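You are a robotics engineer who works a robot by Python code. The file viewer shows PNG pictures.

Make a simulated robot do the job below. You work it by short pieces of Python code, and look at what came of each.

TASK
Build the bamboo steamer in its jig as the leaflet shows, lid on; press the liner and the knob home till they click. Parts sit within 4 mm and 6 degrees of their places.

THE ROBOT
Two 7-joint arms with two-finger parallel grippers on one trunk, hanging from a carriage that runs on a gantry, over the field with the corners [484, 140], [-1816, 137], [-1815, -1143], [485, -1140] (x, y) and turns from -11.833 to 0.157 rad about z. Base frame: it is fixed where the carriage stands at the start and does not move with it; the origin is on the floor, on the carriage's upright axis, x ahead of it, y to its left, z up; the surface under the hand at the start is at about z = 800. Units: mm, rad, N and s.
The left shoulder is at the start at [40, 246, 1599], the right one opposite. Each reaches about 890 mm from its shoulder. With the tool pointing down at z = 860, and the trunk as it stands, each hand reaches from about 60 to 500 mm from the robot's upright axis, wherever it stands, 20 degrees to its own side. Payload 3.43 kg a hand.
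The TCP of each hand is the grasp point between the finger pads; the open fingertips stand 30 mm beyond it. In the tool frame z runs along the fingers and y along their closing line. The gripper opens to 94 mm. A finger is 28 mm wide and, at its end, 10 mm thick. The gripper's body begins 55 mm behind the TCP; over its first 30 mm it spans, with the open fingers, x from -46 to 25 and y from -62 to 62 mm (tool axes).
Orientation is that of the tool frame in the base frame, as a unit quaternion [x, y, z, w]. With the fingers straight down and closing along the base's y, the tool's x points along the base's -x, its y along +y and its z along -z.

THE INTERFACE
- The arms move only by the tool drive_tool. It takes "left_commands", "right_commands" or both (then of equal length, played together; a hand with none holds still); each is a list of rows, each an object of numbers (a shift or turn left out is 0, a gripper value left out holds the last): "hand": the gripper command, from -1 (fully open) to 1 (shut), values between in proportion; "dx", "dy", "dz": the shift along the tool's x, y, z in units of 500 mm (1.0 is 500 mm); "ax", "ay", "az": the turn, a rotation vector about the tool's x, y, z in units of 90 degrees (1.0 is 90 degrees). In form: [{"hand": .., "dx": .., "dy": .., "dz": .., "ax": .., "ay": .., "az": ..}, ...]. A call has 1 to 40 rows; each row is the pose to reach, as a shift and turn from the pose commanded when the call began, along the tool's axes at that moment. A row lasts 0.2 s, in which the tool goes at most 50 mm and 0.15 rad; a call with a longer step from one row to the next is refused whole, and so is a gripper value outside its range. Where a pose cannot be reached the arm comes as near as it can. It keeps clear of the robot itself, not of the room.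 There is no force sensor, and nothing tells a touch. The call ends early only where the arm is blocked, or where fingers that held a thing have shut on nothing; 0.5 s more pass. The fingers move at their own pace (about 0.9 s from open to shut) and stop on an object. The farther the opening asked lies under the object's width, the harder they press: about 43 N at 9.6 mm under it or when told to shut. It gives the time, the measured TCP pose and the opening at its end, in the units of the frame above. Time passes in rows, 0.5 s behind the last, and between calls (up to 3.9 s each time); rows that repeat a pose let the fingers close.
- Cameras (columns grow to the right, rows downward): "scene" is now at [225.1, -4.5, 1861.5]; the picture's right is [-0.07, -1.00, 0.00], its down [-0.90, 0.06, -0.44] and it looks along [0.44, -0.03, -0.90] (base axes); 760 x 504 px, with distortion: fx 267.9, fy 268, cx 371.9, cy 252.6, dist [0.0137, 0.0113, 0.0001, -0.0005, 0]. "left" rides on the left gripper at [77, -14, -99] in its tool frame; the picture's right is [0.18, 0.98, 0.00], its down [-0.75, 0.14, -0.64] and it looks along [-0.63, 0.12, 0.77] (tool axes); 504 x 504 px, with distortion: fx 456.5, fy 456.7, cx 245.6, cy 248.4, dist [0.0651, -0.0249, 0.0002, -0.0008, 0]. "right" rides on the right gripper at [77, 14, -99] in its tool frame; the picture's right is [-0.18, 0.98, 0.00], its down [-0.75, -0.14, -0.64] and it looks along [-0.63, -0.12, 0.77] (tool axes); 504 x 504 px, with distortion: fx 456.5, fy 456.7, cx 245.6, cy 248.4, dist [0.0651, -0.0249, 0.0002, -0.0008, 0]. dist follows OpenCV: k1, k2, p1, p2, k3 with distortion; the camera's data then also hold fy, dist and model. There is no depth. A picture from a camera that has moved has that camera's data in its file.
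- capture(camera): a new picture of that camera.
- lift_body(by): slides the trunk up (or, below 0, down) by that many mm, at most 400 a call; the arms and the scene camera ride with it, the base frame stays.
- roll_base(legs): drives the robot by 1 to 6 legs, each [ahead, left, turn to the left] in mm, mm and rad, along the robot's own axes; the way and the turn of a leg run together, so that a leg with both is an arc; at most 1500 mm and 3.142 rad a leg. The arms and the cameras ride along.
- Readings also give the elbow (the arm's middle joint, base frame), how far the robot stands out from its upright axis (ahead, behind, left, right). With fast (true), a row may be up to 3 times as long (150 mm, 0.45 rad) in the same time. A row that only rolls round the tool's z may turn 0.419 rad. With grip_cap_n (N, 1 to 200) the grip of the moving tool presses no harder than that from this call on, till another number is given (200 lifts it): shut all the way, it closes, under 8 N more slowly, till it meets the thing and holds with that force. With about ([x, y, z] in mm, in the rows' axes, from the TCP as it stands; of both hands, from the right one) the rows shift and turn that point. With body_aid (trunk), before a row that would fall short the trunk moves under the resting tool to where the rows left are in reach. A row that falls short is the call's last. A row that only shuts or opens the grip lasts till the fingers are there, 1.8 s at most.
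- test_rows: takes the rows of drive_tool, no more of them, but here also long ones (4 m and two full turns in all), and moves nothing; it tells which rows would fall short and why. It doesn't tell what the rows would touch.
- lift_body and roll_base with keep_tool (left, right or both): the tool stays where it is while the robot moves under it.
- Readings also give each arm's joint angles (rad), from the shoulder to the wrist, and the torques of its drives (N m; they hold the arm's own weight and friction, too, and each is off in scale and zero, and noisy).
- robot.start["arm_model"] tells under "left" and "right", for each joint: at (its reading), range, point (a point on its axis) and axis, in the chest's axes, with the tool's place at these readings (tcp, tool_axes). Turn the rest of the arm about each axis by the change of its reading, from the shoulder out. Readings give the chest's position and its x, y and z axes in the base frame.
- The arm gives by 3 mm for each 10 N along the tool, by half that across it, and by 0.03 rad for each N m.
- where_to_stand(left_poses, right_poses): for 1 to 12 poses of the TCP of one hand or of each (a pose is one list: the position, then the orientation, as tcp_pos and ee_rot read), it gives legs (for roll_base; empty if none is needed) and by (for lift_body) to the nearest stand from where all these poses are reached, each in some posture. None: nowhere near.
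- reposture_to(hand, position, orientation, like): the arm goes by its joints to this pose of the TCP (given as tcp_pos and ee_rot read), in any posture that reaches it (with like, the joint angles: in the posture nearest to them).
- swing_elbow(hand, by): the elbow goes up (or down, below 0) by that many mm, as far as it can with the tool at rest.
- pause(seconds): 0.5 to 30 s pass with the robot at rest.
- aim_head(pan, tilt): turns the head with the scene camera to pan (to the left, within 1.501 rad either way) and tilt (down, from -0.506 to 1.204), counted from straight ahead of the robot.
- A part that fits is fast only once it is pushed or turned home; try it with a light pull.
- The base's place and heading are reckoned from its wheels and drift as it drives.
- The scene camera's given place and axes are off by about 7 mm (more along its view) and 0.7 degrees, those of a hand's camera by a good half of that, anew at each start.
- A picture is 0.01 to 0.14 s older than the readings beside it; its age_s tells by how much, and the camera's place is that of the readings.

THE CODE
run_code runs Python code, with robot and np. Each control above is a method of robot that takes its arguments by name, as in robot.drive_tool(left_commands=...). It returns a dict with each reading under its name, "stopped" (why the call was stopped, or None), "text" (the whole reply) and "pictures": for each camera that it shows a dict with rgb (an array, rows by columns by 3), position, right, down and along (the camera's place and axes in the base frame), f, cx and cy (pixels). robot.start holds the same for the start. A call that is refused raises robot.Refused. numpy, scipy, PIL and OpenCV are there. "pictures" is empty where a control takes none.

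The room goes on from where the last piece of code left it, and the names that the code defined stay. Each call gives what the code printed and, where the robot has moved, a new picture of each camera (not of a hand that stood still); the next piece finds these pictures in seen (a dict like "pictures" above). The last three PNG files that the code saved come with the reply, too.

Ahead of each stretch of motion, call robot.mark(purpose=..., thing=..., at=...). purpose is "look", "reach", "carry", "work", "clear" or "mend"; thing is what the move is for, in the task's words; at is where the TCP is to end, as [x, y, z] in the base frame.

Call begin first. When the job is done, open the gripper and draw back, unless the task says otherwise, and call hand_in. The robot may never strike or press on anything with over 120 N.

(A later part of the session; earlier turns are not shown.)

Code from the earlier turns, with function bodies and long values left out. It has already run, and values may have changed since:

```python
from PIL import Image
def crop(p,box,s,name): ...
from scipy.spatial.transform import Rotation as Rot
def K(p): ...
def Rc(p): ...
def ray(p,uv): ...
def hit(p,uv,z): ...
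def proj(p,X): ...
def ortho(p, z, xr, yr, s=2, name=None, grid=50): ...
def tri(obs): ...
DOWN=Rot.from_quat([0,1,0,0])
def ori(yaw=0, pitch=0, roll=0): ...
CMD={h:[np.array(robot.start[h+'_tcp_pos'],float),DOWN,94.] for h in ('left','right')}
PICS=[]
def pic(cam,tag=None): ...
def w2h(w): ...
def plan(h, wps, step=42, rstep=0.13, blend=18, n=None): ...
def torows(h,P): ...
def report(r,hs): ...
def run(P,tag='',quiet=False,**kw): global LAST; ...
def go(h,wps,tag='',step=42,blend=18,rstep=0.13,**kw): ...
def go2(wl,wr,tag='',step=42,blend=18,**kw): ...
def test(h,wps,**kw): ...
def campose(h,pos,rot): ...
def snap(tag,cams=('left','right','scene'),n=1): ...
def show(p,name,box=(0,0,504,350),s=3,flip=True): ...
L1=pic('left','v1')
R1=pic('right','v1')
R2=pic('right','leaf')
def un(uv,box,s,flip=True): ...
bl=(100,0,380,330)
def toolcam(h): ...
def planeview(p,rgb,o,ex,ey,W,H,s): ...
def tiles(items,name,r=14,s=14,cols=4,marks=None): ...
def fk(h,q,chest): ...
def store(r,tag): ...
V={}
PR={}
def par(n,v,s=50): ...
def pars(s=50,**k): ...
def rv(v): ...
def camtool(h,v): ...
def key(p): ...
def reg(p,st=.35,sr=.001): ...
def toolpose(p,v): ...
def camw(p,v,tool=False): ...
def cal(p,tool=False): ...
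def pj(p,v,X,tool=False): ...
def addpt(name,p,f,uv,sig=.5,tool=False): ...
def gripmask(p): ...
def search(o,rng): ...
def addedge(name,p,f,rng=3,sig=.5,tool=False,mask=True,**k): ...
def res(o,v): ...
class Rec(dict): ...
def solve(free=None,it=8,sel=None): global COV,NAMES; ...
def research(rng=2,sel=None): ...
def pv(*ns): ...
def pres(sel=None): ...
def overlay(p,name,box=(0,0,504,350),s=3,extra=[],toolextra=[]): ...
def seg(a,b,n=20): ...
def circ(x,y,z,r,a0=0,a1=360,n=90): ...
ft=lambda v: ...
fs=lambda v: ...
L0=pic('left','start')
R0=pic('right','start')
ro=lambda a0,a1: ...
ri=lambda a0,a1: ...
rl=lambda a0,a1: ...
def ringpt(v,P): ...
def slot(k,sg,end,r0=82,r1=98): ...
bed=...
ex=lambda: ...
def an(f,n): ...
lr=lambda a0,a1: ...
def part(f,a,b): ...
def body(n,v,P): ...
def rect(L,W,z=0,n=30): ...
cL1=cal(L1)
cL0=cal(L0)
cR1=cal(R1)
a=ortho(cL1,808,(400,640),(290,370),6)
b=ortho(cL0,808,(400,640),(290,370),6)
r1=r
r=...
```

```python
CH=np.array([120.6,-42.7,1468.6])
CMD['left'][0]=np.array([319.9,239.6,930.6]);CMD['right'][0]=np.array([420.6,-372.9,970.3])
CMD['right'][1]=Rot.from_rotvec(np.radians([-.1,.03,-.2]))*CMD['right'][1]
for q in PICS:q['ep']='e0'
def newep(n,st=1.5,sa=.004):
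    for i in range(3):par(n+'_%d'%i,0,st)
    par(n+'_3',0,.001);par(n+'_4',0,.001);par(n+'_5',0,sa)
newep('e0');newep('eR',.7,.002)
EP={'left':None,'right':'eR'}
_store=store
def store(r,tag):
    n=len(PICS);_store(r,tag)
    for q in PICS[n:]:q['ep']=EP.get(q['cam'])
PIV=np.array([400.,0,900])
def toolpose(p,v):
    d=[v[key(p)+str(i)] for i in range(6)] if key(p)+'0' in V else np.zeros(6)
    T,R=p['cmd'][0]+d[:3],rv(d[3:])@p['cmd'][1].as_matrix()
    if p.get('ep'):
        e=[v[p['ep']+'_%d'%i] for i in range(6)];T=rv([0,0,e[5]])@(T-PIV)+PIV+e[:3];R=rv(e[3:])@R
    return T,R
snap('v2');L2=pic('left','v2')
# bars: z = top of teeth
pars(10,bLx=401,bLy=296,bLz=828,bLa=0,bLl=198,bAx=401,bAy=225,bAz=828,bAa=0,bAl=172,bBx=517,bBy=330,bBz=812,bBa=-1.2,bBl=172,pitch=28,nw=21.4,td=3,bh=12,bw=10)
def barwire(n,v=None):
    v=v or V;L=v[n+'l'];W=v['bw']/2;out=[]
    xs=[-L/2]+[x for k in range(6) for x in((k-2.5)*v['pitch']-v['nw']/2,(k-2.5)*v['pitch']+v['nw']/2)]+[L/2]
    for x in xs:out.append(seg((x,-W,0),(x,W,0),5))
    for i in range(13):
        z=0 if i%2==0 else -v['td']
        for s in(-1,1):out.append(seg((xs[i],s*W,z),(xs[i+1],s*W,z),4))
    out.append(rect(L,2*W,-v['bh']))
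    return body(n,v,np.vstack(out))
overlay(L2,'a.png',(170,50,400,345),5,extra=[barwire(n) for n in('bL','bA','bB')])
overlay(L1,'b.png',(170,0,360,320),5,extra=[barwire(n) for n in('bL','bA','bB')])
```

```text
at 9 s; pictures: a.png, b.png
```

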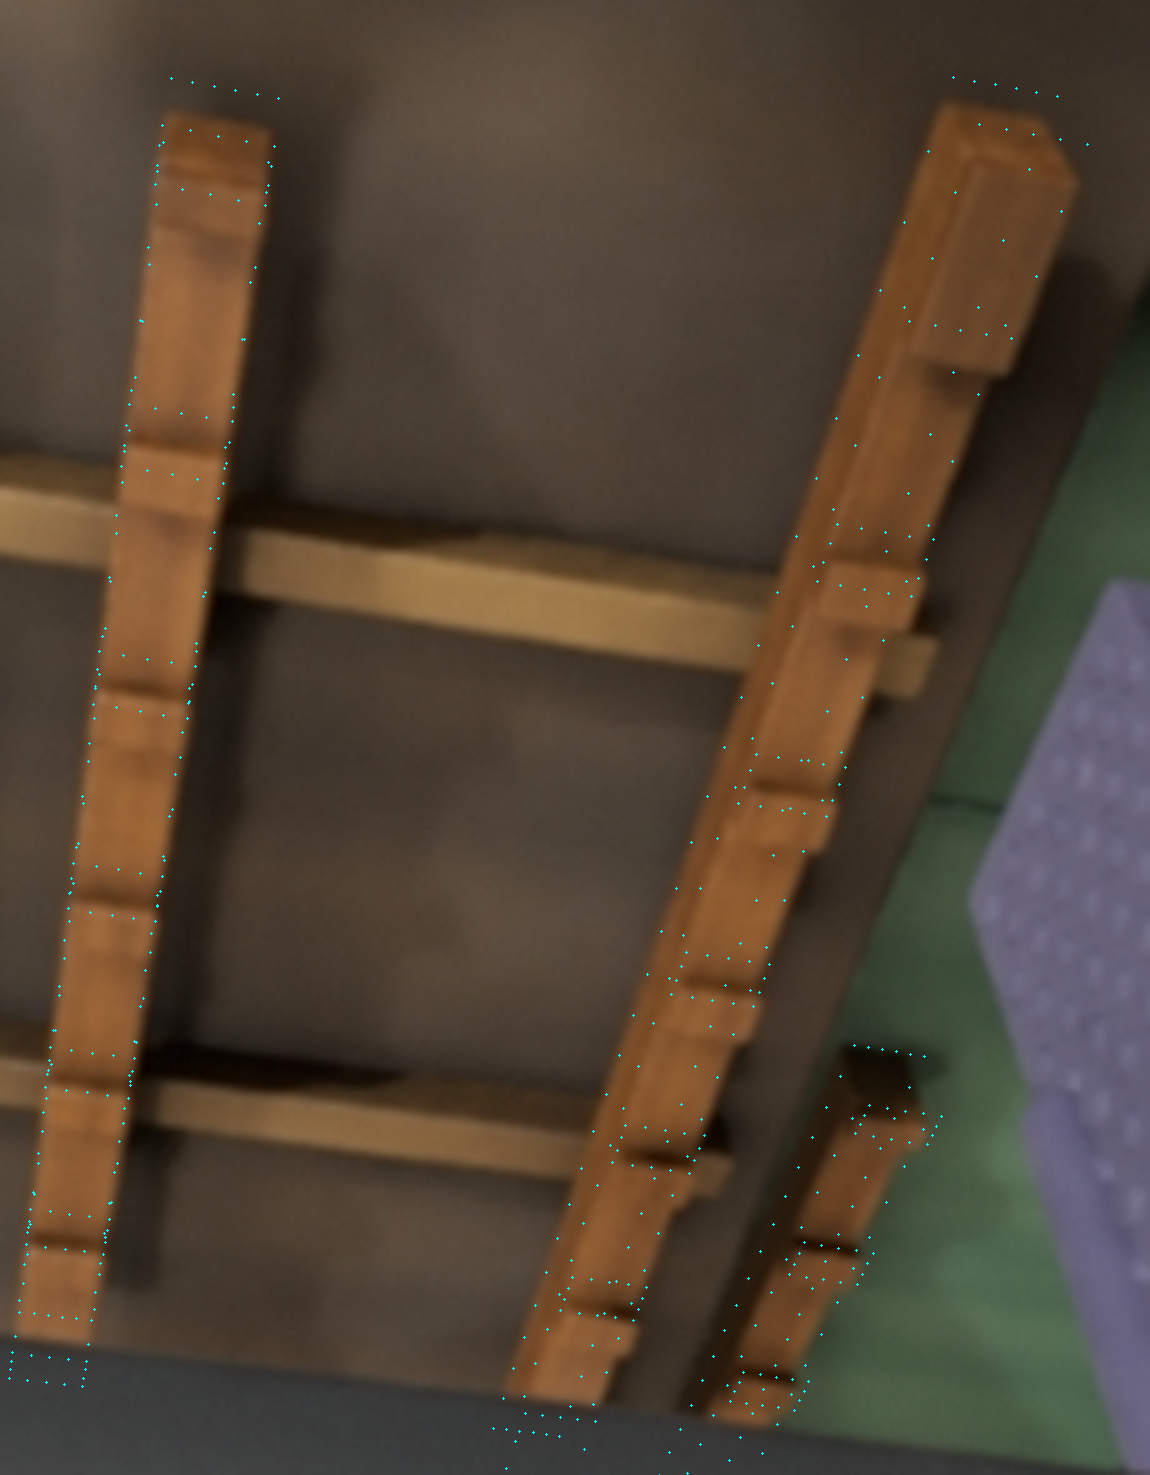

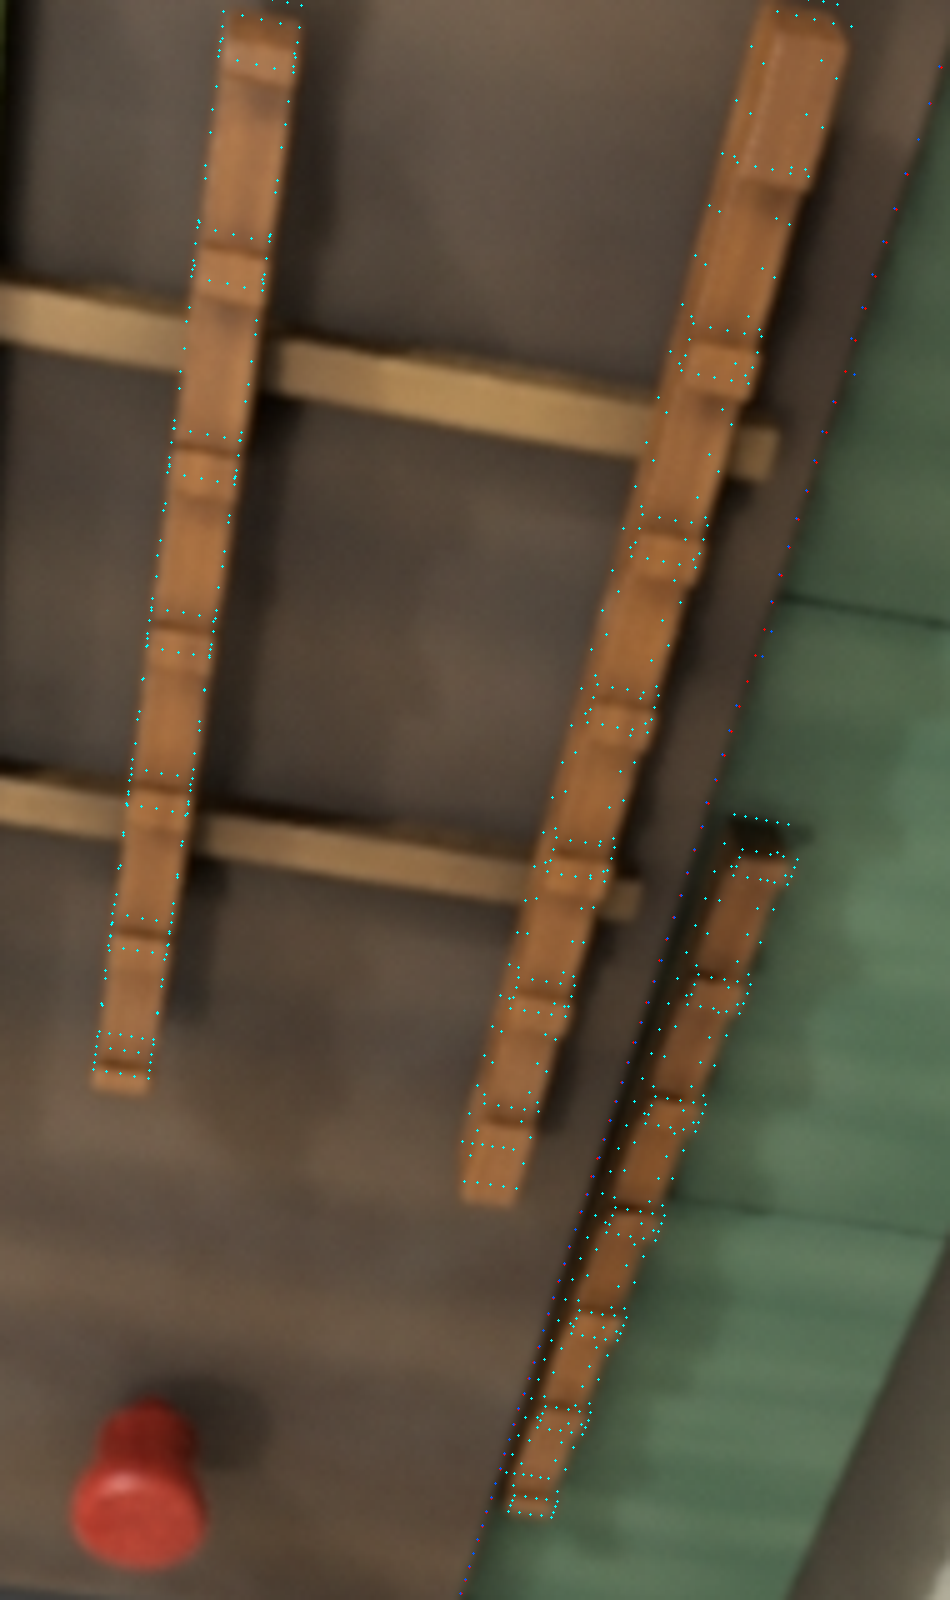

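```python
def z5(uv,o,s=5):return np.array(uv,float)/s-.5+np.array(o)
def bpts(n,spec):
    def f(v):
        L=v[n+'l'] if n!='bB' else v['bAl'];P=[]
        for s in spec:
            if s=='nb':P.append((-L/2,0,-v['bh']))
            elif s=='nt':P.append((-L/2,0,0))
            elif s=='ft':P.append((L/2,0,0))
            elif s[0]=='n':P.append(((int(s[1])-3.5)*v['pitch']+v['nw']/2,0,0))
            elif s[0]=='f':P.append(((int(s[1])-2.5)*v['pitch']-v['nw']/2,0,0))
        return body(n,v,P)
    return f
addpt('bA',L2,bpts('bA','nb nt n1 n2 n3 n4 n5 f0 f1'.split()),z5([(218,121),(213,177),(175,452),(143,698),(114,906),(90,1088),(68,1249),(204,229),(166,512)],(170,50)),.6)
addpt('bL',L2,bpts('bL','nb nt f0 n1 n2 n3 n4 n5'.split()),z5([(993,110),(1026,174),(960,367),(878,566),(793,797),(722,992),(659,1164),(603,1316)],(170,50)),.6)
addpt('bB',L2,bpts('bB','nb nt n1 n2'.split()),z5([(877,1052),(895,1119),(832,1254),(773,1384)],(170,50)),.7)
addpt('bA',L1,bpts('bA','nb n1 n2 n3 n4 n5 n6 ft'.split()),z5([(264,15),(234,251),(205,453),(180,631),(158,793),(139,939),(123,1072),(120,1091)],(170,0)),.6)
addpt('bL',L1,bpts('bL','nb f0 n1 n2 n3 n4 n5 n6 ft'.split()),z5([(799,9),(773,186),(723,347),(671,538),(625,708),(583,862),(545,1000),(508,1126),(488,1203)],(170,0)),.6)
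addpt('bB',L1,bpts('bB','nb nt n1 n2 n3 n4 n5 ft'.split()),z5([(756,819),(764,857),(721,982),(675,1102),(634,1214),(597,1316),(563,1412),(531,1517)],(170,0)),.7)
addpt('bB',L0,bpts('bB',['ft']),[(910/4-.5,386/4-.5)],.5)
solve();V['bBl']=V['bAl']
def side(n,s,z):return lambda v:body(n,v,seg((-80,s*v['bw']/2,z(v)),(80,s*v['bw']/2,z(v)),40))
def notchside(n,s,k):return lambda v:body(n,v,seg(((k-2.5)*28-5,s*v['bw']/2,-v['td']),((k-2.5)*28+8,s*v['bw']/2,-v['td']),5))
def toothside(n,s,k):return lambda v:body(n,v,seg(((k-3)*28-1.5,s*v['bw']/2,0),((k-3)*28+1.5,s*v['bw']/2,0),3))
for p in(L1,L2):
    addedge('bLs',p,side('bL',-1,lambda v:-v['bh']),1.5)
    for k in range(6):
        addedge('bLn%d'%k,p,notchside('bL',1,k),1.5,neff=1.5);addedge('bBn%d'%k,p,notchside('bB',1,k),1.5,neff=1.5)
        if k:addedge('bLt%d'%k,p,toothside('bL',1,k),1.5,neff=1)
    for s in(-1,1):addedge('bAs%d'%s,p,side('bA',s,lambda v:-v['td']),1.5)
for s in(-1,1):addedge('bBs%d'%s,L0,side('bB',s,lambda v:-v['td']),1.5)
addedge('y1',L2,part(bed['y1'],0,28),2)
addedge('x0',L2,bed['x0'],3);addedge('x0',R1,part(bed['x0'],0,14),2)
solve();research(1.5,lambda k:'left' in k);solve();V['bBl']=V['bAl']
pv(*[n for n in V if n[0]=='b' or n[0]=='e'],'pitch','nw','td','zb','cx','cy','zt','zl');pv(*[h+str(i) for h in('left','right') for i in range(6)])
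pres(lambda k:'left' in k)
overlay(L2,'a.png',(170,50,400,345),5,extra=[barwire(n) for n in('bL','bA','bB')])
```

```text
bz=-54.33±0.40  bx=24.00±0.10  bx0=279.29±0.51  bx1=757.71±1.37  by0=-279.56±0.83  by1=319.31±0.60  e0_0=0.60±0.51  e0_1=-0.12±0.55  e0_2=0.57±0.68  e0_3=-0.01±0.05  e0_4=0.00±0.05  e0_5=-0.05±0.05  eR_0=0.00±0.70  eR_1=0.00±0.70  eR_2=0.00±0.70  eR_3=0.00±0.06  eR_4=0.00±0.06  eR_5=0.00±0.11  bLx=403.76±0.78  bLy=295.58±0.49  bLz=830.88±1.09  bLa=-0.01±0.08  bLl=199.04±0.80  bAx=403.59±0.75  bAy=224.93±0.41  bAz=831.13±1.08  bAa=0.01±0.09  bAl=172.03±0.60  bBx=518.99±0.94  bBy=329.05±0.53  bBz=811.79±1.14  bBa=-1.20±0.14  bBl=172.03±10.00  bh=14.25±0.37  bw=10.27±0.10  pitch=28.20±0.11  nw=21.68±0.22  td=3.91±0.32  zb=808.22±1.11  cx=400.07±0.60  cy=-157.63±0.69  zt=869.48±1.09  zl=831.17±1.18
left0=3.24±0.40  left1=0.08±0.25  left2=-2.87±0.52  left3=-0.17±0.08  left4=-0.25±0.12  left5=0.08±0.07  right0=-6.72±0.35  right1=-0.87±0.23  right2=4.86±0.49  right3=-0.00±0.07  right4=-0.12±0.11  right5=0.01±0.07
left_v1_tips [ 0.2 -0.2  0.1  0.9  0.4 -0.4 -0.5  0.6]; left_v1_scr [-0.4  0.2  0.1  0.2]; left_start_body n20 -0.10/0.12; left_start_x1 n22 -0.03/0.10; left_start_y1 n28 0.11/0.12; left_v1_y1 n71 -0.21/0.22; left_v2_bA [ 0.4 -0.  -0.2  0.4  0.1 -0.3 -0.1 -0.4 -0.1  0.  -0.3  0.2 -0.4  0.1  0.2  0.4  0.3 -0.2]; left_v2_bL [ 0.3  0.7  0.2 -0.6 -1.  -0.5  0.3  0.3  0.3 -0.2  0.   0.1  0.   0.   0.1 -0.1]; left_v2_bB [-0.  -0.6  0.   0.3 -0.3  0.2 -1.   0. ]; left_v1_bA [ 0.1 -0.2 -0.2  0.3  0.3  0.   0.5  0.2  0.6 -0.   0.5 -0.1  0.1 -0.3  0.1  0.1]; left_v1_bL [-0.2  0.1 -0.3 -0.1  0.6  0.2  0.4  0.1  0.1  0.1 -0.  -0.  -0.1  0.1  0.2  0.3  0.   0.1]; left_v1_bB [-0.3 -0.5  0.2  0.1 -0.2 -0.2  0.2  0.1  0.4 -0.   0.3  0.2  0.2  0.1 -0.8 -0.2]; left_start_bB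 [-0.4 -0.1]; left_v1_bLs n40 0.01/0.08; left_v1_bLn0 n5 0.12/0.12; left_v1_bBn0 n5 0.13/0.13; left_v1_bLn1 n5 0.08/0.14; left_v1_bBn1 n5 0.04/0.04; left_v1_bLt1 n3 0.11/0.11; left_v1_bLn2 n5 0.10/0.10; left_v1_bBn2 n5 -0.03/0.05; left_v1_bLt2 n3 0.05/0.05; left_v1_bLn3 n5 0.11/0.11; left_v1_bBn3 n5 -0.09/0.09; left_v1_bLt3 n3 0.04/0.04; left_v1_bLn4 n5 0.12/0.12; left_v1_bBn4 n5 -0.03/0.05; left_v1_bLt4 n3 -0.13/0.13; left_v1_bLn5 n5 0.14/0.14; left_v1_bBn5 n5 0.08/0.08; left_v1_bLt5 n3 -0.04/0.04; left_v1_bAs-1 n40 0.20/0.20; left_v1_bAs1 n40 0.06/0.10; left_v2_bLs n40 -0.06/0.10; left_v2_bLn0 n5 -0.05/0.08; left_v2_bBn0 n5 -0.22/0.22; left_v2_bLn1 n5 -0.10/0.10; left_v2_bBn1 n5 -0.22/0.22; left_v2_bLt1 n3 0.08/0.08; left_v2_bLn2 n5 -0.08/0.08; left_v2_bBn2 n0 0.00/0.00; left_v2_bLt2 n3 -0.10/0.10; left_v2_bLn3 n5 0.14/0.14; left_v2_bBn3 n0 0.00/0.00; left_v2_bLt3 n3 -0.14/0.14; left_v2_bLn4 n5 0.10/0.10; left_v2_bBn4 n0 0.00/0.00; left_v2_bLt4 n3 -0.04/0.07; left_v2_bLn5 n3 0.19/0.19; left_v2_bBn5 n0 0.00/0.00; left_v2_bLt5 n3 -0.03/0.03; left_v2_bAs-1 n37 0.08/0.13; left_v2_bAs1 n38 -0.12/0.15; left_start_bBs-1 n17 -0.27/0.27; left_start_bBs1 n18 0.16/0.16; left_v2_y1 n27 0.15/0.31; left_v2_x0 n2 -0.02/0.09
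at 9 s; pictures: a.png
```

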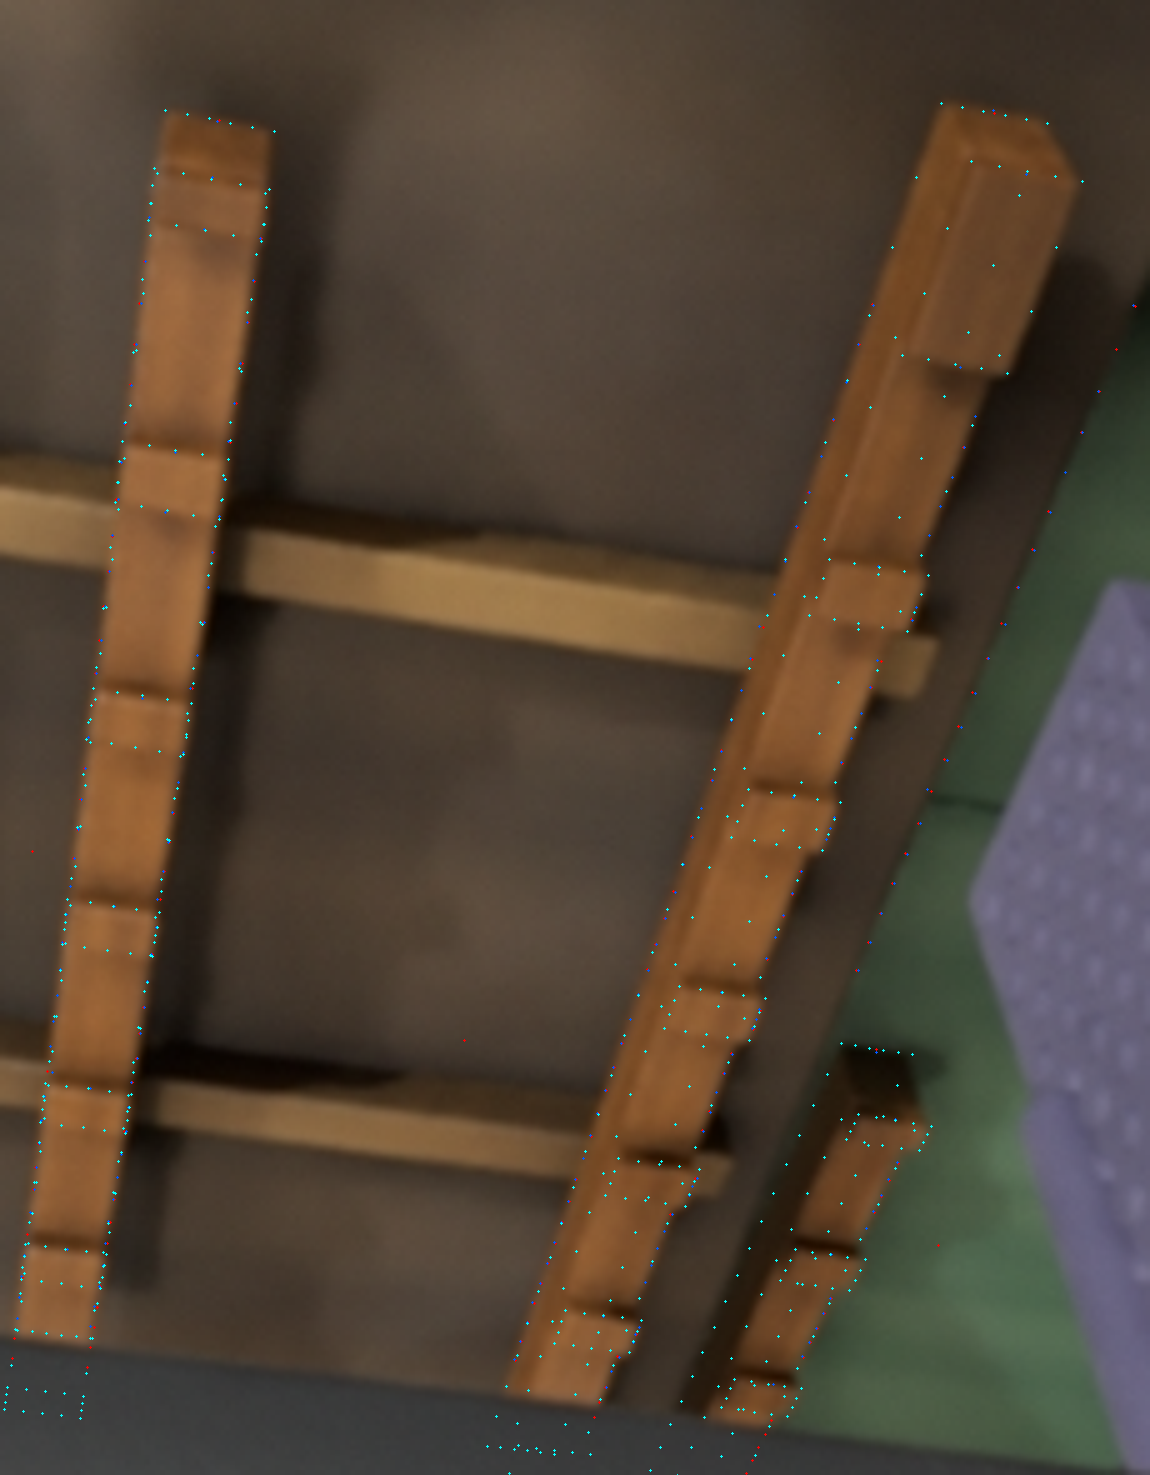

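```python
for n,v,s in(('pitch',28,.03),('ro',107.9,.15),('sp',45,.05),('bh',14,.2),('td',4,.2)):PR[n]=(v,s)
solve();V['bBl']=V['bAl']
pv('bLx','bLy','bLz','bLl','bAx','bAy','bAz','bAl','bBx','bBy','bBz','zb','by1','cx','cy','zt','zl','ri','rl')
ringc=np.vstack([circ(400,-157.5,870,108,0,270,4),[[400,-157,830]]])
OBSP=((390,-325,985),ori(94,25))
print(proj(campose('right',*OBSP),ringc).round())
test('right',[OBSP])
test('left',[((403,295,880),DOWN),((403,295,847),),((403,295,930),),((400,-202,930),),((400,-202,850),)])
```

```text
bLx=402.79±0.57  bLy=295.27±0.46  bLz=831.96±0.94  bLl=197.97±0.52  bAx=402.78±0.57  bAy=224.99±0.41  bAz=832.04±0.95  bAl=171.37±0.41  bBx=518.30±0.82  bBy=329.03±0.53  bBz=811.97±1.13  zb=807.99±1.11  by1=319.42±0.60  cx=400.32±0.53  cy=-157.81±0.68  zt=868.28±0.94  zl=829.93±1.01  ri=99.96±0.18  rl=79.69±0.16
[[ 94. 215.]
 [254. 258.]
 [395. 179.]
 [219.  85.]
 [238. 153.]]
every row is in reach
left hand would fall short: row 18, 19, 20, 21 (row 18: the arm would meet the robot's body; short by 25.0 mm and 0.0 rad; the last pose is in reach with the trunk moved by -50.0 mm; with body_aid the robot looks for a place from which the rows are in reach)
at 9 s; pictures: scene
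```

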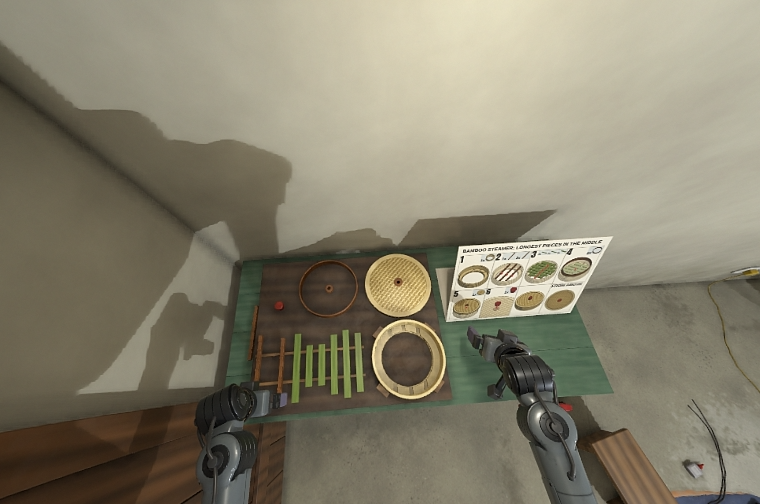

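```python
for tgt,yaw in (((400,-157),0),((400,-180),0),((330,-157),-90),((470,-157),-90),((400,-55),0)):
    print(tgt,yaw);test('left',[((403,295,847),DOWN),((403,295,930),),((*tgt,930),ori(yaw)),((*tgt,848),)])
for tgt,yaw in (((590,241),0),((640,175),0),((545,80),-90),((518,329),0)):
    print(tgt,yaw);test('left',[((*tgt,930),ori(yaw)),((*tgt,840),)])
print(robot.where_to_stand(left_poses=[[400,-202,848,0,1,0,0],[518,329,840,0,1,0,0],[590,241,848,0,1,0,0],[640,175,848,0,1,0,0]])['text'])
```

```text
(400, -157) 0
every row is in reach
(400, -180) 0
left hand would fall short: row 18, 19, 20 (row 18: the arm would meet the robot's body; short by 10.0 mm and 0.0 rad; another posture of the arm reaches the last pose; with body_aid the robot looks for a place from which the rows are in reach)
(330, -157) -90
every row is in reach
(470, -157) -90
left hand would fall short: row 18, 19, 20, 21 (row 18: the arm would meet the robot's body; short by 14.0 mm and 0.052 rad; another posture of the arm reaches the last pose; with body_aid the robot looks for a place from which the rows are in reach)
(400, -55) 0
every row is in reach
(590, 241) 0
every row is in reach
(640, 175) 0
every row is in reach
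(545, 80) -90
every row is in reach
(518, 329) 0
every row is in reach
legs: [[75.0, 0.0, 0.0]]
by: -100.0
at 9 s; pictures: scene
```

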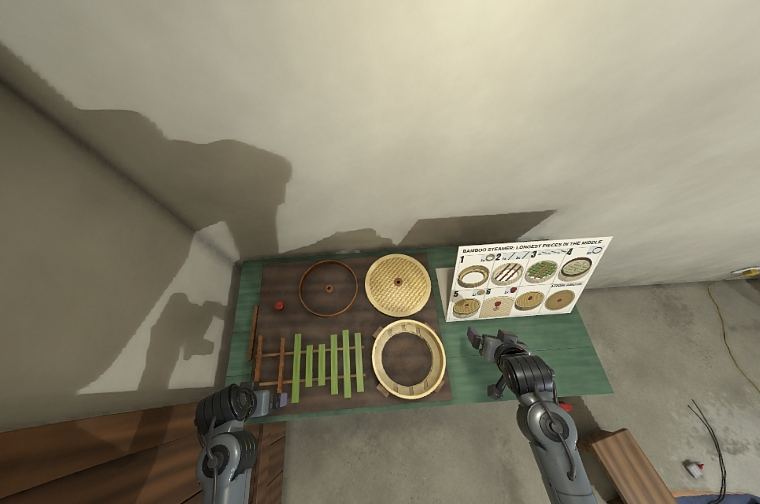

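```python
robot.mark(purpose="reach",thing="long bar",at=[320,240,930])
r=robot.roll_base(legs=[[45,-100,0]],keep_tool='both');print(r['text']);LAST=r
for h in('left','right'):
    f=fk(h,r[h+'_joint angles'],np.zeros(3));print(h,f[0],np.array(r[h+'_tcp_pos'])-f[0],CMD[h][0]-f[0],(Rot.from_matrix(f[1])*CMD[h][1].inv()).as_rotvec(degrees=True),(Rot.from_quat(r[h+'_ee_rot'])*CMD[h][1].inv()).as_rotvec(degrees=True))
for tgt,yaw in (((400,-205),0),((330,-157),-90),((472,-157),-90)):
    print(tgt,yaw);test('left',[((403,295,847),DOWN),((403,295,930),),((*tgt,930),ori(yaw)),((*tgt,848),)])
for tgt,yaw in (((590,241),0),((640,175),0),((545,80),-90),((518,329),0)):
    print(tgt,yaw);test('left',[((*tgt,930),ori(yaw)),((*tgt,840),)])
test('right',[OBSP])
```

```text
t: 10.4
left_tcp_pos: [320.9, 240.1, 930.9]
left_ee_rot: [0.0, 1.0, 0.001, -0.001]
left_width: 94.0
left_joint angles: [-0.679, -0.162, 0.169, 2.164, 0.178, -1.468, -0.41]
left_joint torques: [-3.26, 0.45, -0.83, 8.69, 0.08, 0.06, 0.02]
left_elbow: [-22.2, 144.9, 1187.7]
right_tcp_pos: [419.6, -372.4, 970.0]
right_ee_rot: [0.135, 0.959, -0.035, 0.248]
right_width: 94.2
right_joint angles: [-0.695, 0.147, 0.073, 2.197, 0.024, -1.026, 0.333]
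right_joint torques: [-1.08, 1.15, -0.38, 10.99, 0.12, 0.59, 0.05]
right_elbow: [-25.9, -348.6, 1187.6]
trunk travel left (down, up): [-622.0, 159.0]
robot x, y, heading: [122.9, -52.4, 0.005]
stands out: [337.0, 220.0, 353.0, 384.0]
chest position: [125.3, -51.7, 1468.8]
chest axes: [[1.0, 0.0, 0.0], [0.0, 1.0, 0.0001], [0.0, -0.0001, 1.0]]
head pan, tilt: [-0.07, 1.119]
cut short: leg 1
left [ 195.81  290.95 -538.13] [ 125.09  -50.85 1469.03] [ 124.09  -51.35 1468.73] [-0.    0.04 -0.01] [0.11 0.11 0.  ]
right [ 296.51 -320.85 -497.47] [ 123.09  -51.55 1467.47] [ 124.09  -52.05 1467.77] [-0.02 -0.01  0.15] [ 0.09 -0.03  0.17]
(400, -205) 0
left hand would fall short: row 18, 19, 20, 21 (row 18: the arm would meet the robot's body; short by 19.0 mm and 0.0 rad; the last pose is in reach with the trunk moved by -50.0 mm; with body_aid the robot looks for a place from which the rows are in reach)
(330, -157) -90
every row is in reach
(472, -157) -90
left hand would fall short: row 18, 19, 20, 21 (row 18: the arm would meet the robot's body; short by 5.0 mm and 0.017 rad; another posture of the arm reaches the last pose; with body_aid the robot looks for a place from which the rows are in reach)
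(590, 241) 0
every row is in reach
(640, 175) 0
every row is in reach
(545, 80) -90
every row is in reach
(518, 329) 0
every row is in reach
every row is in reach
at 10 s; pictures: scene
```

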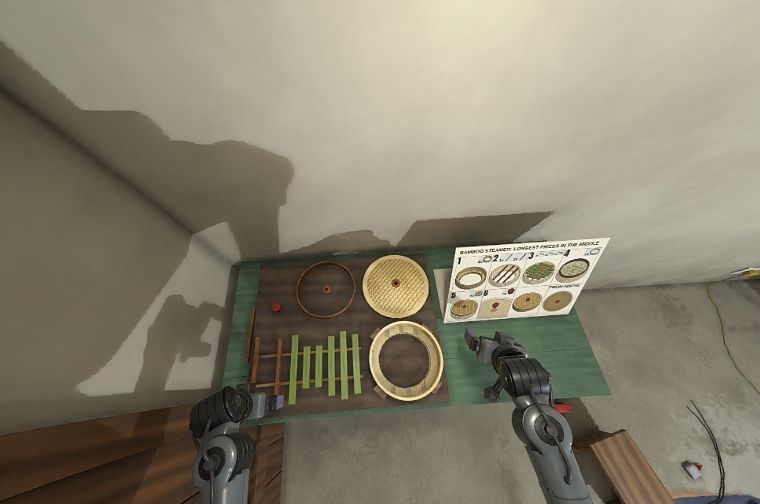

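```python
robot.mark(purpose="reach",thing="long bar",at=[360,150,930])
rp=r
r=robot.roll_base(legs=[[40,-90,0]]);print(r['text']);LAST=r
for h in('left','right'):
    f=fk(h,r[h+'_joint angles'],np.zeros(3));print(h,f[0],np.array(r[h+'_tcp_pos'])-f[0],(Rot.from_matrix(f[1])*CMD[h][1].inv()).as_rotvec(degrees=True),(Rot.from_quat(r[h+'_ee_rot'])*CMD[h][1].inv()).as_rotvec(degrees=True))
```

```text
t: 12.6
left_tcp_pos: [360.6, 149.7, 931.2]
left_ee_rot: [0.0, 1.0, 0.0, -0.001]
left_width: 94.0
left_joint angles: [-0.663, -0.133, 0.089, 2.155, 0.504, -1.47, -0.654]
left_joint torques: [-2.43, 0.84, -0.96, 9.44, 0.14, 0.08, -0.02]
left_elbow: [23.5, 62.2, 1184.4]
right_tcp_pos: [459.8, -462.4, 971.2]
right_ee_rot: [0.136, 0.959, -0.036, 0.247]
right_width: 94.2
right_joint angles: [-0.695, 0.147, 0.073, 2.197, 0.024, -1.026, 0.333]
right_joint torques: [-1.23, 0.9, -0.08, 10.77, -0.06, 0.64, 0.11]
right_elbow: [11.6, -438.4, 1190.9]
trunk travel left (down, up): [-622.0, 159.0]
robot x, y, heading: [164.8, -142.4, 0.003]
stands out: [337.0, 217.0, 352.0, 385.0]
chest position: [164.4, -140.8, 1468.3]
chest axes: [[1.0, 0.0, 0.0001], [0.0, 1.0, -0.0004], [-0.0001, 0.0004, 1.0]]
head pan, tilt: [-0.07, 1.119]
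left [ 195.72  290.75 -538.15] [ 164.88 -141.05 1469.35] [-0.05  0.01 -0.01] [0.   0.11 0.  ]
right [ 296.51 -320.85 -497.47] [ 163.29 -141.55 1468.67] [-0.02 -0.01  0.15] [0.02 0.09 0.03]
at 13 s; pictures: scene, right, left
```

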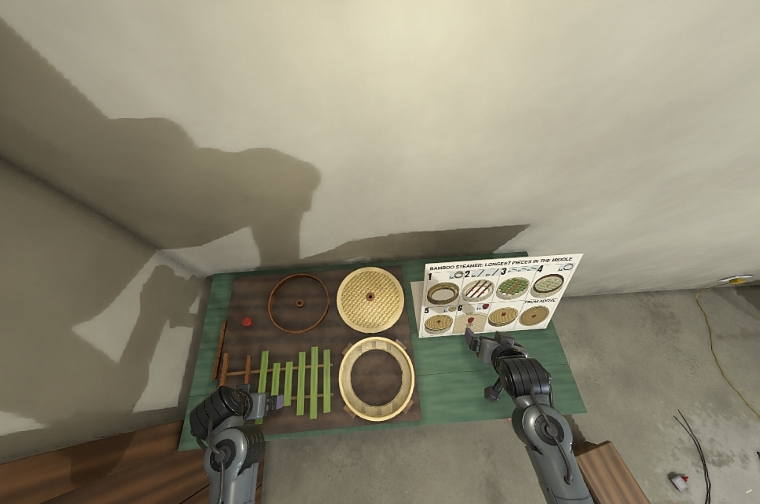

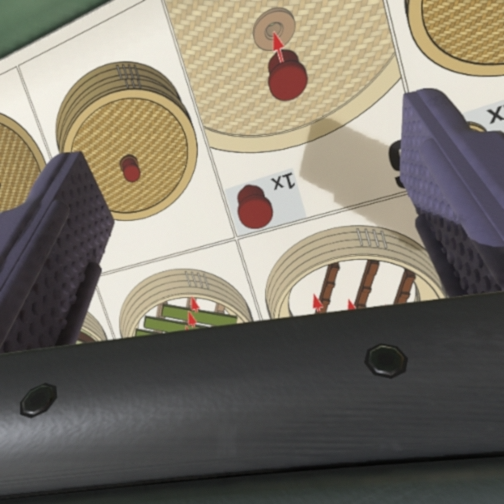

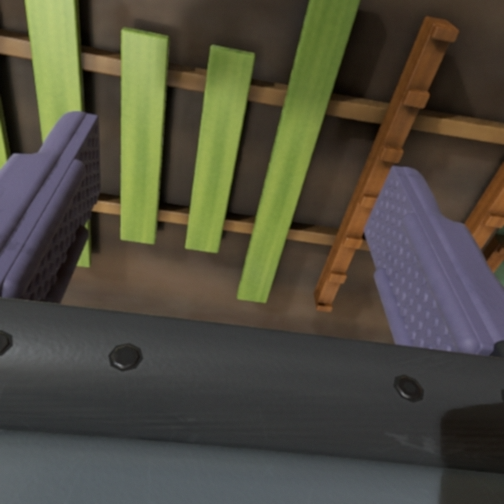

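```python
CH=np.array([164.3,-141.2,1468.7])
CMD['left'][0]=np.array([360.1,149.7,930.6]);CMD['right'][0]=np.array([460.6,-462.1,970.7])
newep('e1',.8,.002);L2['ep']='e1'
for i in range(3):PR['e0_%d'%i]=(0,.8)
PR['e0_5']=(0,.002)
snap('v3');L3=pic('left','v3')
for n,y in zip('123456',(180.5,143,105,67,29,-10)):
    par('s%sx'%n,402.8,5);par('s%sy'%n,y,5);par('s%sa'%n,0,.5)
pars(8,slz=822,slw=20,slL=191,slM=169,slS=116,slt=4)
SL=dict(zip(['s1','s2','s3','s4','s5','s6'],['slL','slS','slS','slM','slL','slM']))
def sbody(n,v,P):
    P=np.array(P,float).reshape(-1,3);a=np.radians(v[n+'a']);c,s=np.cos(a),np.sin(a)
    return np.c_[v[n+'x']+c*P[:,0]-s*P[:,1],v[n+'y']+s*P[:,0]+c*P[:,1],v['slz']+P[:,2]]
def slatwire(n):return sbody(n,V,np.vstack([rect(V[SL[n]],V['slw']),rect(V[SL[n]],V['slw'],-V['slt'])[-12:-6]]))
overlay(L3,'a.png',extra=[barwire(n) for n in('bL','bA')]+[slatwire(n) for n in SL])
overlay(L1,'b.png',(0,0,200,230),5,extra=[slatwire(n) for n in SL])
for tgt,yaw in (((400,-205),0),((330,-157),-90),((472,-157),-90)):
    print(tgt,yaw);test('left',[((403,295,880),DOWN),((403,295,847),DOWN),((403,295,930),),((*tgt,930),ori(yaw)),((*tgt,848),)])
for tgt,yaw in (((590,241),0),((640,175),0),((545,80),-90),((518,329),0)):
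    print(tgt,yaw);test('left',[((*tgt,930),ori(yaw)),((*tgt,840),)])
test('right',[OBSP])
```

```text
(400, -205) 0
left hand would fall short: row 3, 4, 5, 6 (row 3: the arm would meet the robot's body; short by 41.0 mm and 0.0 rad; another posture of the arm reaches the last pose; with body_aid the robot looks for a place from which the rows are in reach)
(330, -157) -90
left hand would fall short: row 3, 4, 5, 6 (row 3: the arm would meet the robot's body; short by 41.0 mm and 0.0 rad; another posture of the arm reaches the last pose; with body_aid the robot looks for a place from which the rows are in reach)
(472, -157) -90
left hand would fall short: row 3, 4, 5, 6 (row 3: the arm would meet the robot's body; short by 41.0 mm and 0.0 rad; another posture of the arm reaches the last pose; with body_aid the robot looks for a place from which the rows are in reach)
(590, 241) 0
every row is in reach
(640, 175) 0
every row is in reach
(545, 80) -90
every row is in reach
(518, 329) 0
every row is in reach
every row is in reach
at 13 s; pictures: scene, a.png, b.png
```

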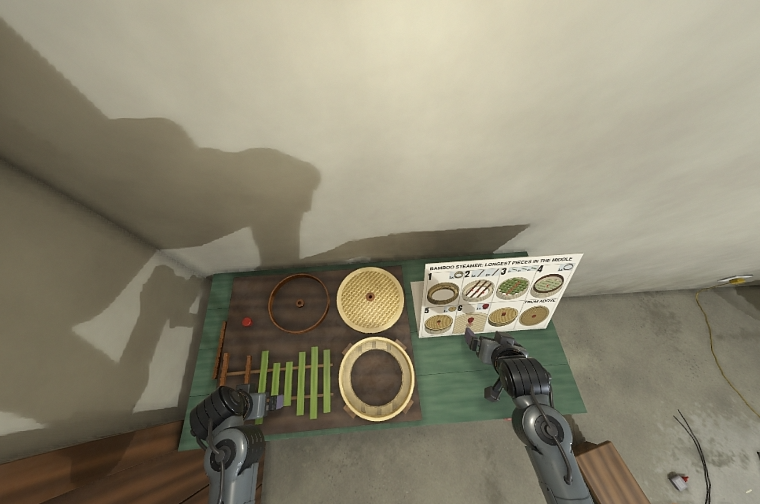

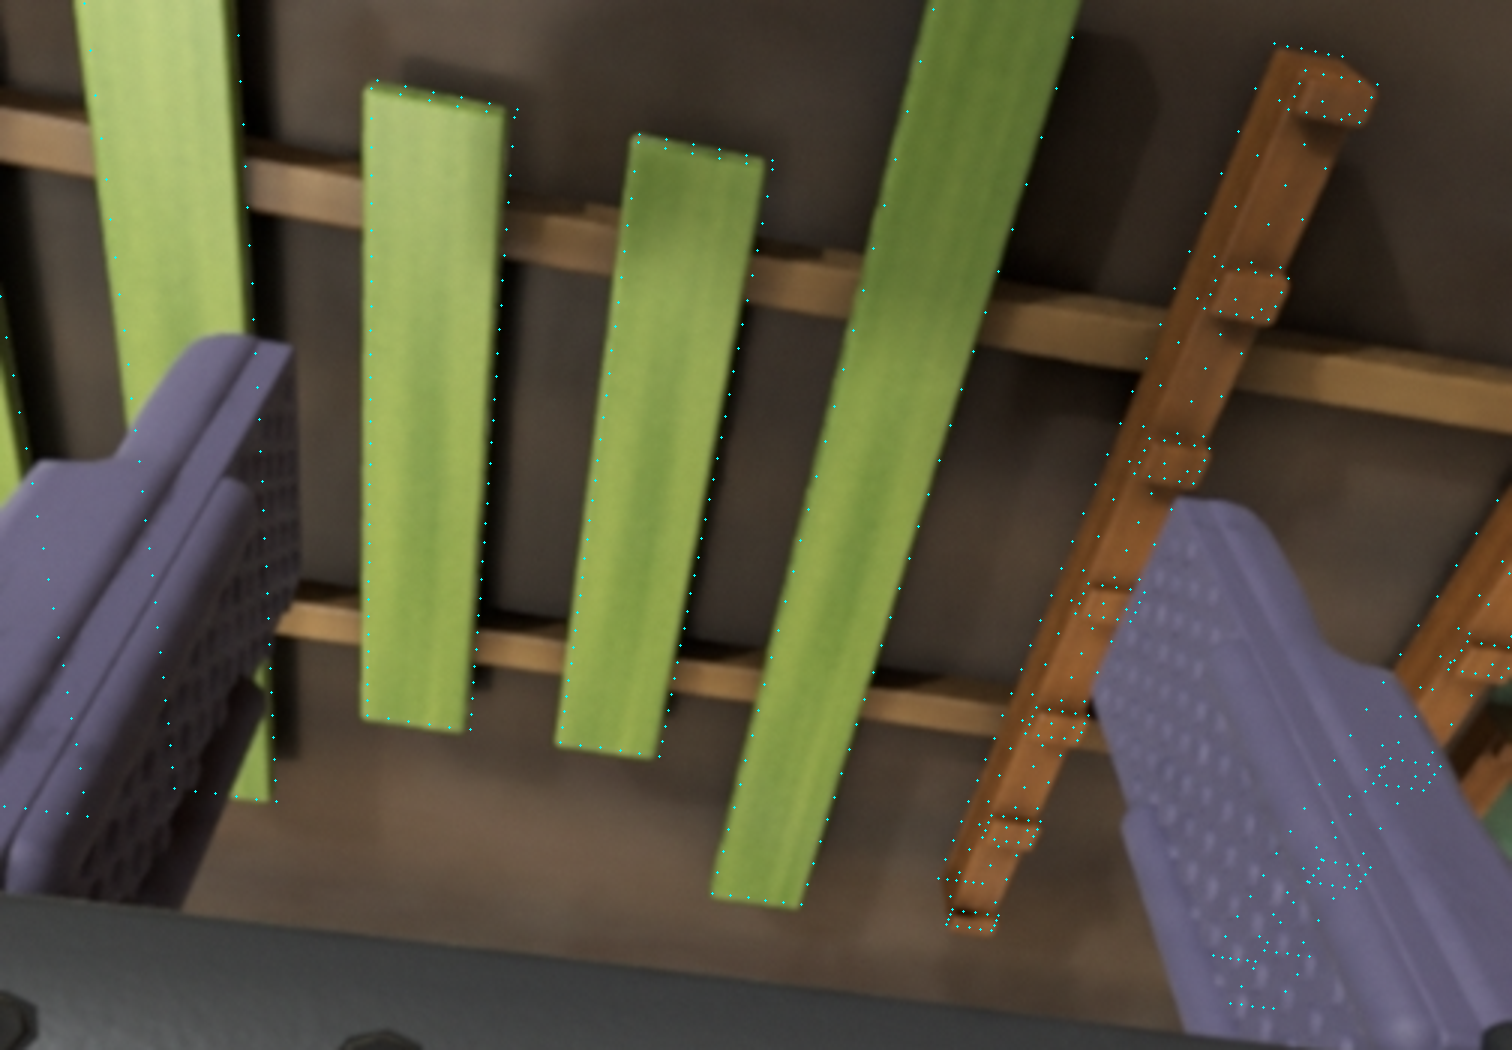

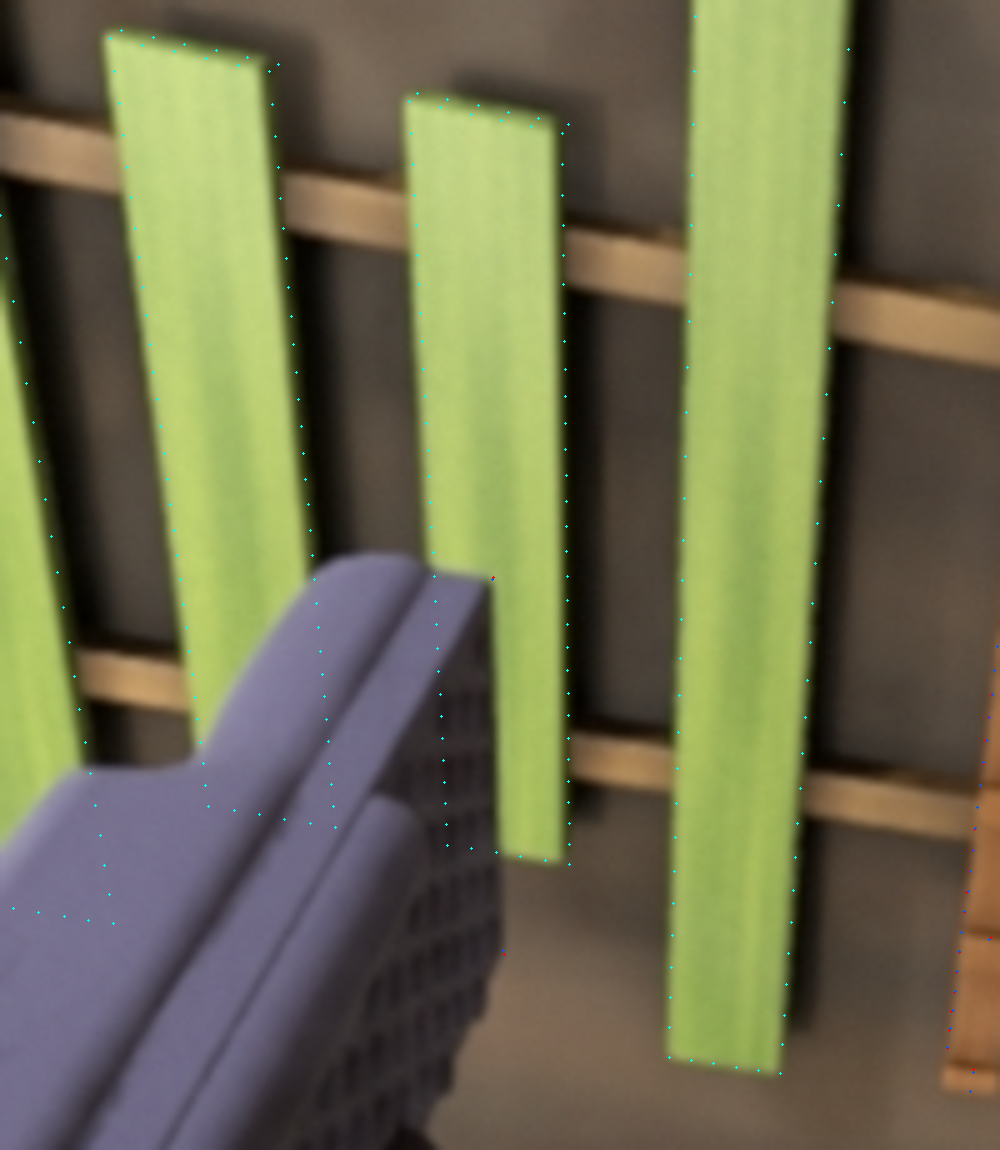

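```python
for n,d in zip('12345',(-.4,-.7,-1.2,-1.4,-1.5)):V['s%sy'%n]+=d
def sside(n,s,p):
    camy=cal(p)['position'][1]
    low=(camy-(V[n+'y']+s*10))*s>0
    return lambda v:sbody(n,v,seg((-v[SL[n]]/2+3,s*v['slw']/2,-v['slt']*low),(v[SL[n]]/2-3,s*v['slw']/2,-v['slt']*low),40))
def send(n,e):return lambda v:sbody(n,v,seg((e*v[SL[n]]/2,-7,-v['slt']*(e<0)),(e*v[SL[n]]/2,7,-v['slt']*(e<0)),8))
for p,ns in((L3,'1234'),(L1,'123'),(L2,'12')):
    reg(p)
    for n in ns:
        for s in(-1,1):
            camy=cal(p)['position'][1]
            if (camy-(V['s'+n+'y']+s*10))*s<25 or s<0:addedge('s%s_s%d'%(n,s),p,sside('s'+n,s,p),2,neff=4)
            addedge('s%s_e%d'%(n,s),p,send('s'+n,s),2,neff=2,sig=.5 if s>0 else 1)
addedge('bAs',L3,side('bA',-1,lambda v:-v['bh']),2.5)
addpt('bA',L3,bpts('bA',['nb','ft']),z5([(1309,56),(970,931)],(0,0),3),.6)
addpt('s6',R1,lambda v:sbody('s6',v,[(-v['slM']/2,-v['slw']/2,0),(-v['slM']/2,v['slw']/2,0)]),[(1291/3-.5,28/3-.5),(1388/3-.5,12/3-.5)],.8)
solve();research(1.5,lambda k:'_s' in k and 'left' in k);solve();V['bBl']=V['bAl']
pv(*[n for n in V if n[0]=='s']);pv('bLx','bLy','bLz','bLa','bLl','bAx','bAy','bAz','bAl','bBx','bBy','bBz','zb','by1','cx','cy','zt','zl','ri','rl')
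for st in (42,25):
  for w in ([((403,295,880),DOWN),((403,295,847),)],[((430,220,900),DOWN),((403,295,880),DOWN),((403,295,847),)],[((403,295,930),DOWN),((403,295,847),)],[((403,225,880),DOWN),((403,225,847),)]):
    print(st,[x[0] for x in w]);test('left',w,step=st)
```

```text
sx=23.98±0.56  sy=21.25±0.23  sz=-62.65±0.54  sp=45.00±0.05  sw=5.57±0.13  s1x=403.07±0.62  s1y=180.06±0.38  s1a=-0.00±0.10  s2x=403.03±0.58  s2y=141.90±0.37  s2a=0.01±0.15  s3x=403.16±0.59  s3y=103.73±0.41  s3a=-0.01±0.17  s4x=403.53±2.76  s4y=65.71±0.53  s4a=0.06±0.31  s5x=402.80±5.00  s5y=29.00±5.00  s5a=0.00±0.50  s6x=403.87±2.73  s6y=-10.10±1.12  s6a=-0.11±0.48  slz=821.63±1.00  slw=20.08±0.19  slL=192.99±0.84  slM=168.56±5.32  slS=117.50±0.71  slt=2.51±1.22
bLx=402.90±0.57  bLy=295.35±0.47  bLz=832.56±0.94  bLa=0.01±0.08  bLl=197.90±0.51  bAx=402.88±0.51  bAy=225.11±0.40  bAz=832.65±0.82  bAl=171.18±0.38  bBx=518.39±0.83  bBy=329.09±0.53  bBz=812.54±1.13  zb=808.72±1.08  by1=319.44±0.58  cx=400.41±0.52  cy=-157.58±0.64  zt=868.94±0.88  zl=830.62±0.94  ri=99.95±0.18  rl=79.67±0.16
42 [(403, 295, 880), (403, 295, 847)]
left hand would fall short: row 3, 4, 5, 6, 7 (row 3: the arm would meet the robot's body; short by 36.0 mm and 0.0 rad; another posture of the arm reaches the last pose; with body_aid the robot looks for a place from which the rows are in reach)
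42 [(430, 220, 900), (403, 295, 880), (403, 295, 847)]
left hand would fall short: row 5 (row 5: the arm would meet the robot's body; short by 28.0 mm and 0.0 rad; another posture of the arm reaches the last pose; with body_aid the robot looks for a place from which the rows are in reach)
42 [(403, 295, 930), (403, 295, 847)]
left hand would fall short: row 6, 7, 8 (row 6: the arm would meet the robot's body; short by 5.0 mm and 0.0 rad; another posture of the arm reaches the last pose; with body_aid the robot looks for a place from which the rows are in reach)
42 [(403, 225, 880), (403, 225, 847)]
left hand would fall short: row 2, 3, 4, 5 (row 2: the arm would meet the robot's body; short by 35.0 mm and 0.0 rad; another posture of the arm reaches the last pose; with body_aid the robot looks for a place from which the rows are in reach)
25 [(403, 295, 880), (403, 295, 847)]
left hand would fall short: row 4, 5, 6, 7, 8, 9, 10 (row 4: the arm would meet the robot's body; short by 23.0 mm and 0.0 rad; another posture of the arm reaches the last pose; with body_aid the robot looks for a place from which the rows are in reach)
25 [(430, 220, 900), (403, 295, 880), (403, 295, 847)]
left hand would fall short: row 8 (row 8: the arm would meet the robot's body; short by 22.0 mm and 0.0 rad; another posture of the arm reaches the last pose; with body_aid the robot looks for a place from which the rows are in reach)
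25 [(403, 295, 930), (403, 295, 847)]
left hand would fall short: row 9, 10, 11 (row 9: the arm would meet the robot's body; short by 17.0 mm and 0.0 rad; another posture of the arm reaches the last pose; with body_aid the robot looks for a place from which the rows are in reach)
25 [(403, 225, 880), (403, 225, 847)]
left hand would fall short: row 2, 3, 4, 5, 6, 7, 8 (row 2: the arm would meet the robot's body; short by 8.0 mm and 0.0 rad; another posture of the arm reaches the last pose; with body_aid the robot looks for a place from which the rows are in reach)
at 13 s; pictures: scene
```

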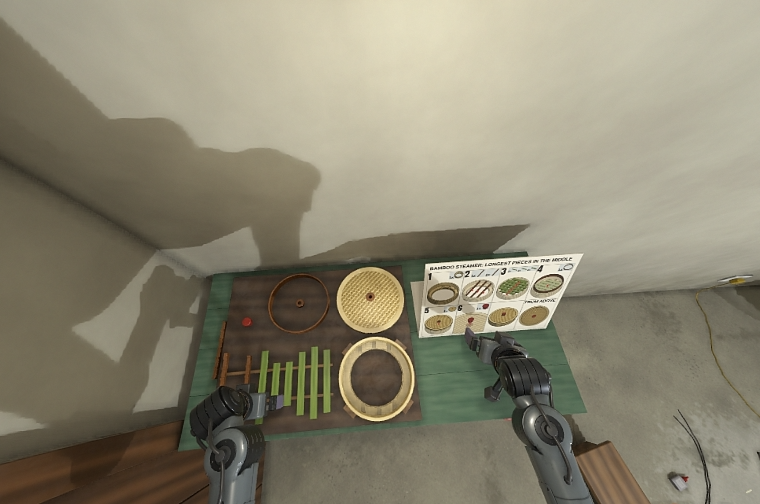

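```python
robot.mark(purpose="reach",thing="long bar",at=[403,295,847])
r=robot.swing_elbow(hand='left',by=14);LAST=r;report(r,['left']);print(r['left_elbow'])
for tgt,yaw in (((400,-205),0),((330,-157),-90),((472,-157),-90)):
    print(tgt,yaw);test('left',[((403,295,880),DOWN),((403,295,847),DOWN),((403,295,930),),((*tgt,930),ori(yaw)),((*tgt,848),)])
test('left',[((403,295,880),DOWN),((400,-157,930),),((403,225,930),),((403,225,847),)],step=45)
```

```text
left t 13.1 pos [360.8, 149.9, 931.4] err [0.7 0.2 0.8] rot err [0.11 0.11 0.  ] w 94.0 stop None chest [164.5, -140.8, 1468.3]
   q [-0.663, -0.133, 0.089, 2.155, 0.504, -1.47, -0.654] tau [-2.6, -0.3, -0.38, 8.96, 0.08, 0.05, 0.06]
[20.6, 63.9, 1185.3]
(400, -205) 0
left hand would fall short: row 3, 4, 5, 6 (row 3: the arm would meet the robot's body; short by 41.0 mm and 0.0 rad; another posture of the arm reaches the last pose; with body_aid the robot looks for a place from which the rows are in reach)
(330, -157) -90
left hand would fall short: row 3, 4, 5, 6 (row 3: the arm would meet the robot's body; short by 41.0 mm and 0.0 rad; another posture of the arm reaches the last pose; with body_aid the robot looks for a place from which the rows are in reach)
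(472, -157) -90
left hand would fall short: row 3, 4, 5, 6 (row 3: the arm would meet the robot's body; short by 41.0 mm and 0.0 rad; another posture of the arm reaches the last pose; with body_aid the robot looks for a place from which the rows are in reach)
left hand would fall short: row 2, 3, 4, 5, 6, 7, 24, 25, 26 (row 2: the arm would meet the robot's body; short by 10.0 mm and 0.0 rad; another posture of the arm reaches the last pose; with body_aid the robot looks for a place from which the rows are in reach)
at 13 s; pictures: scene
```

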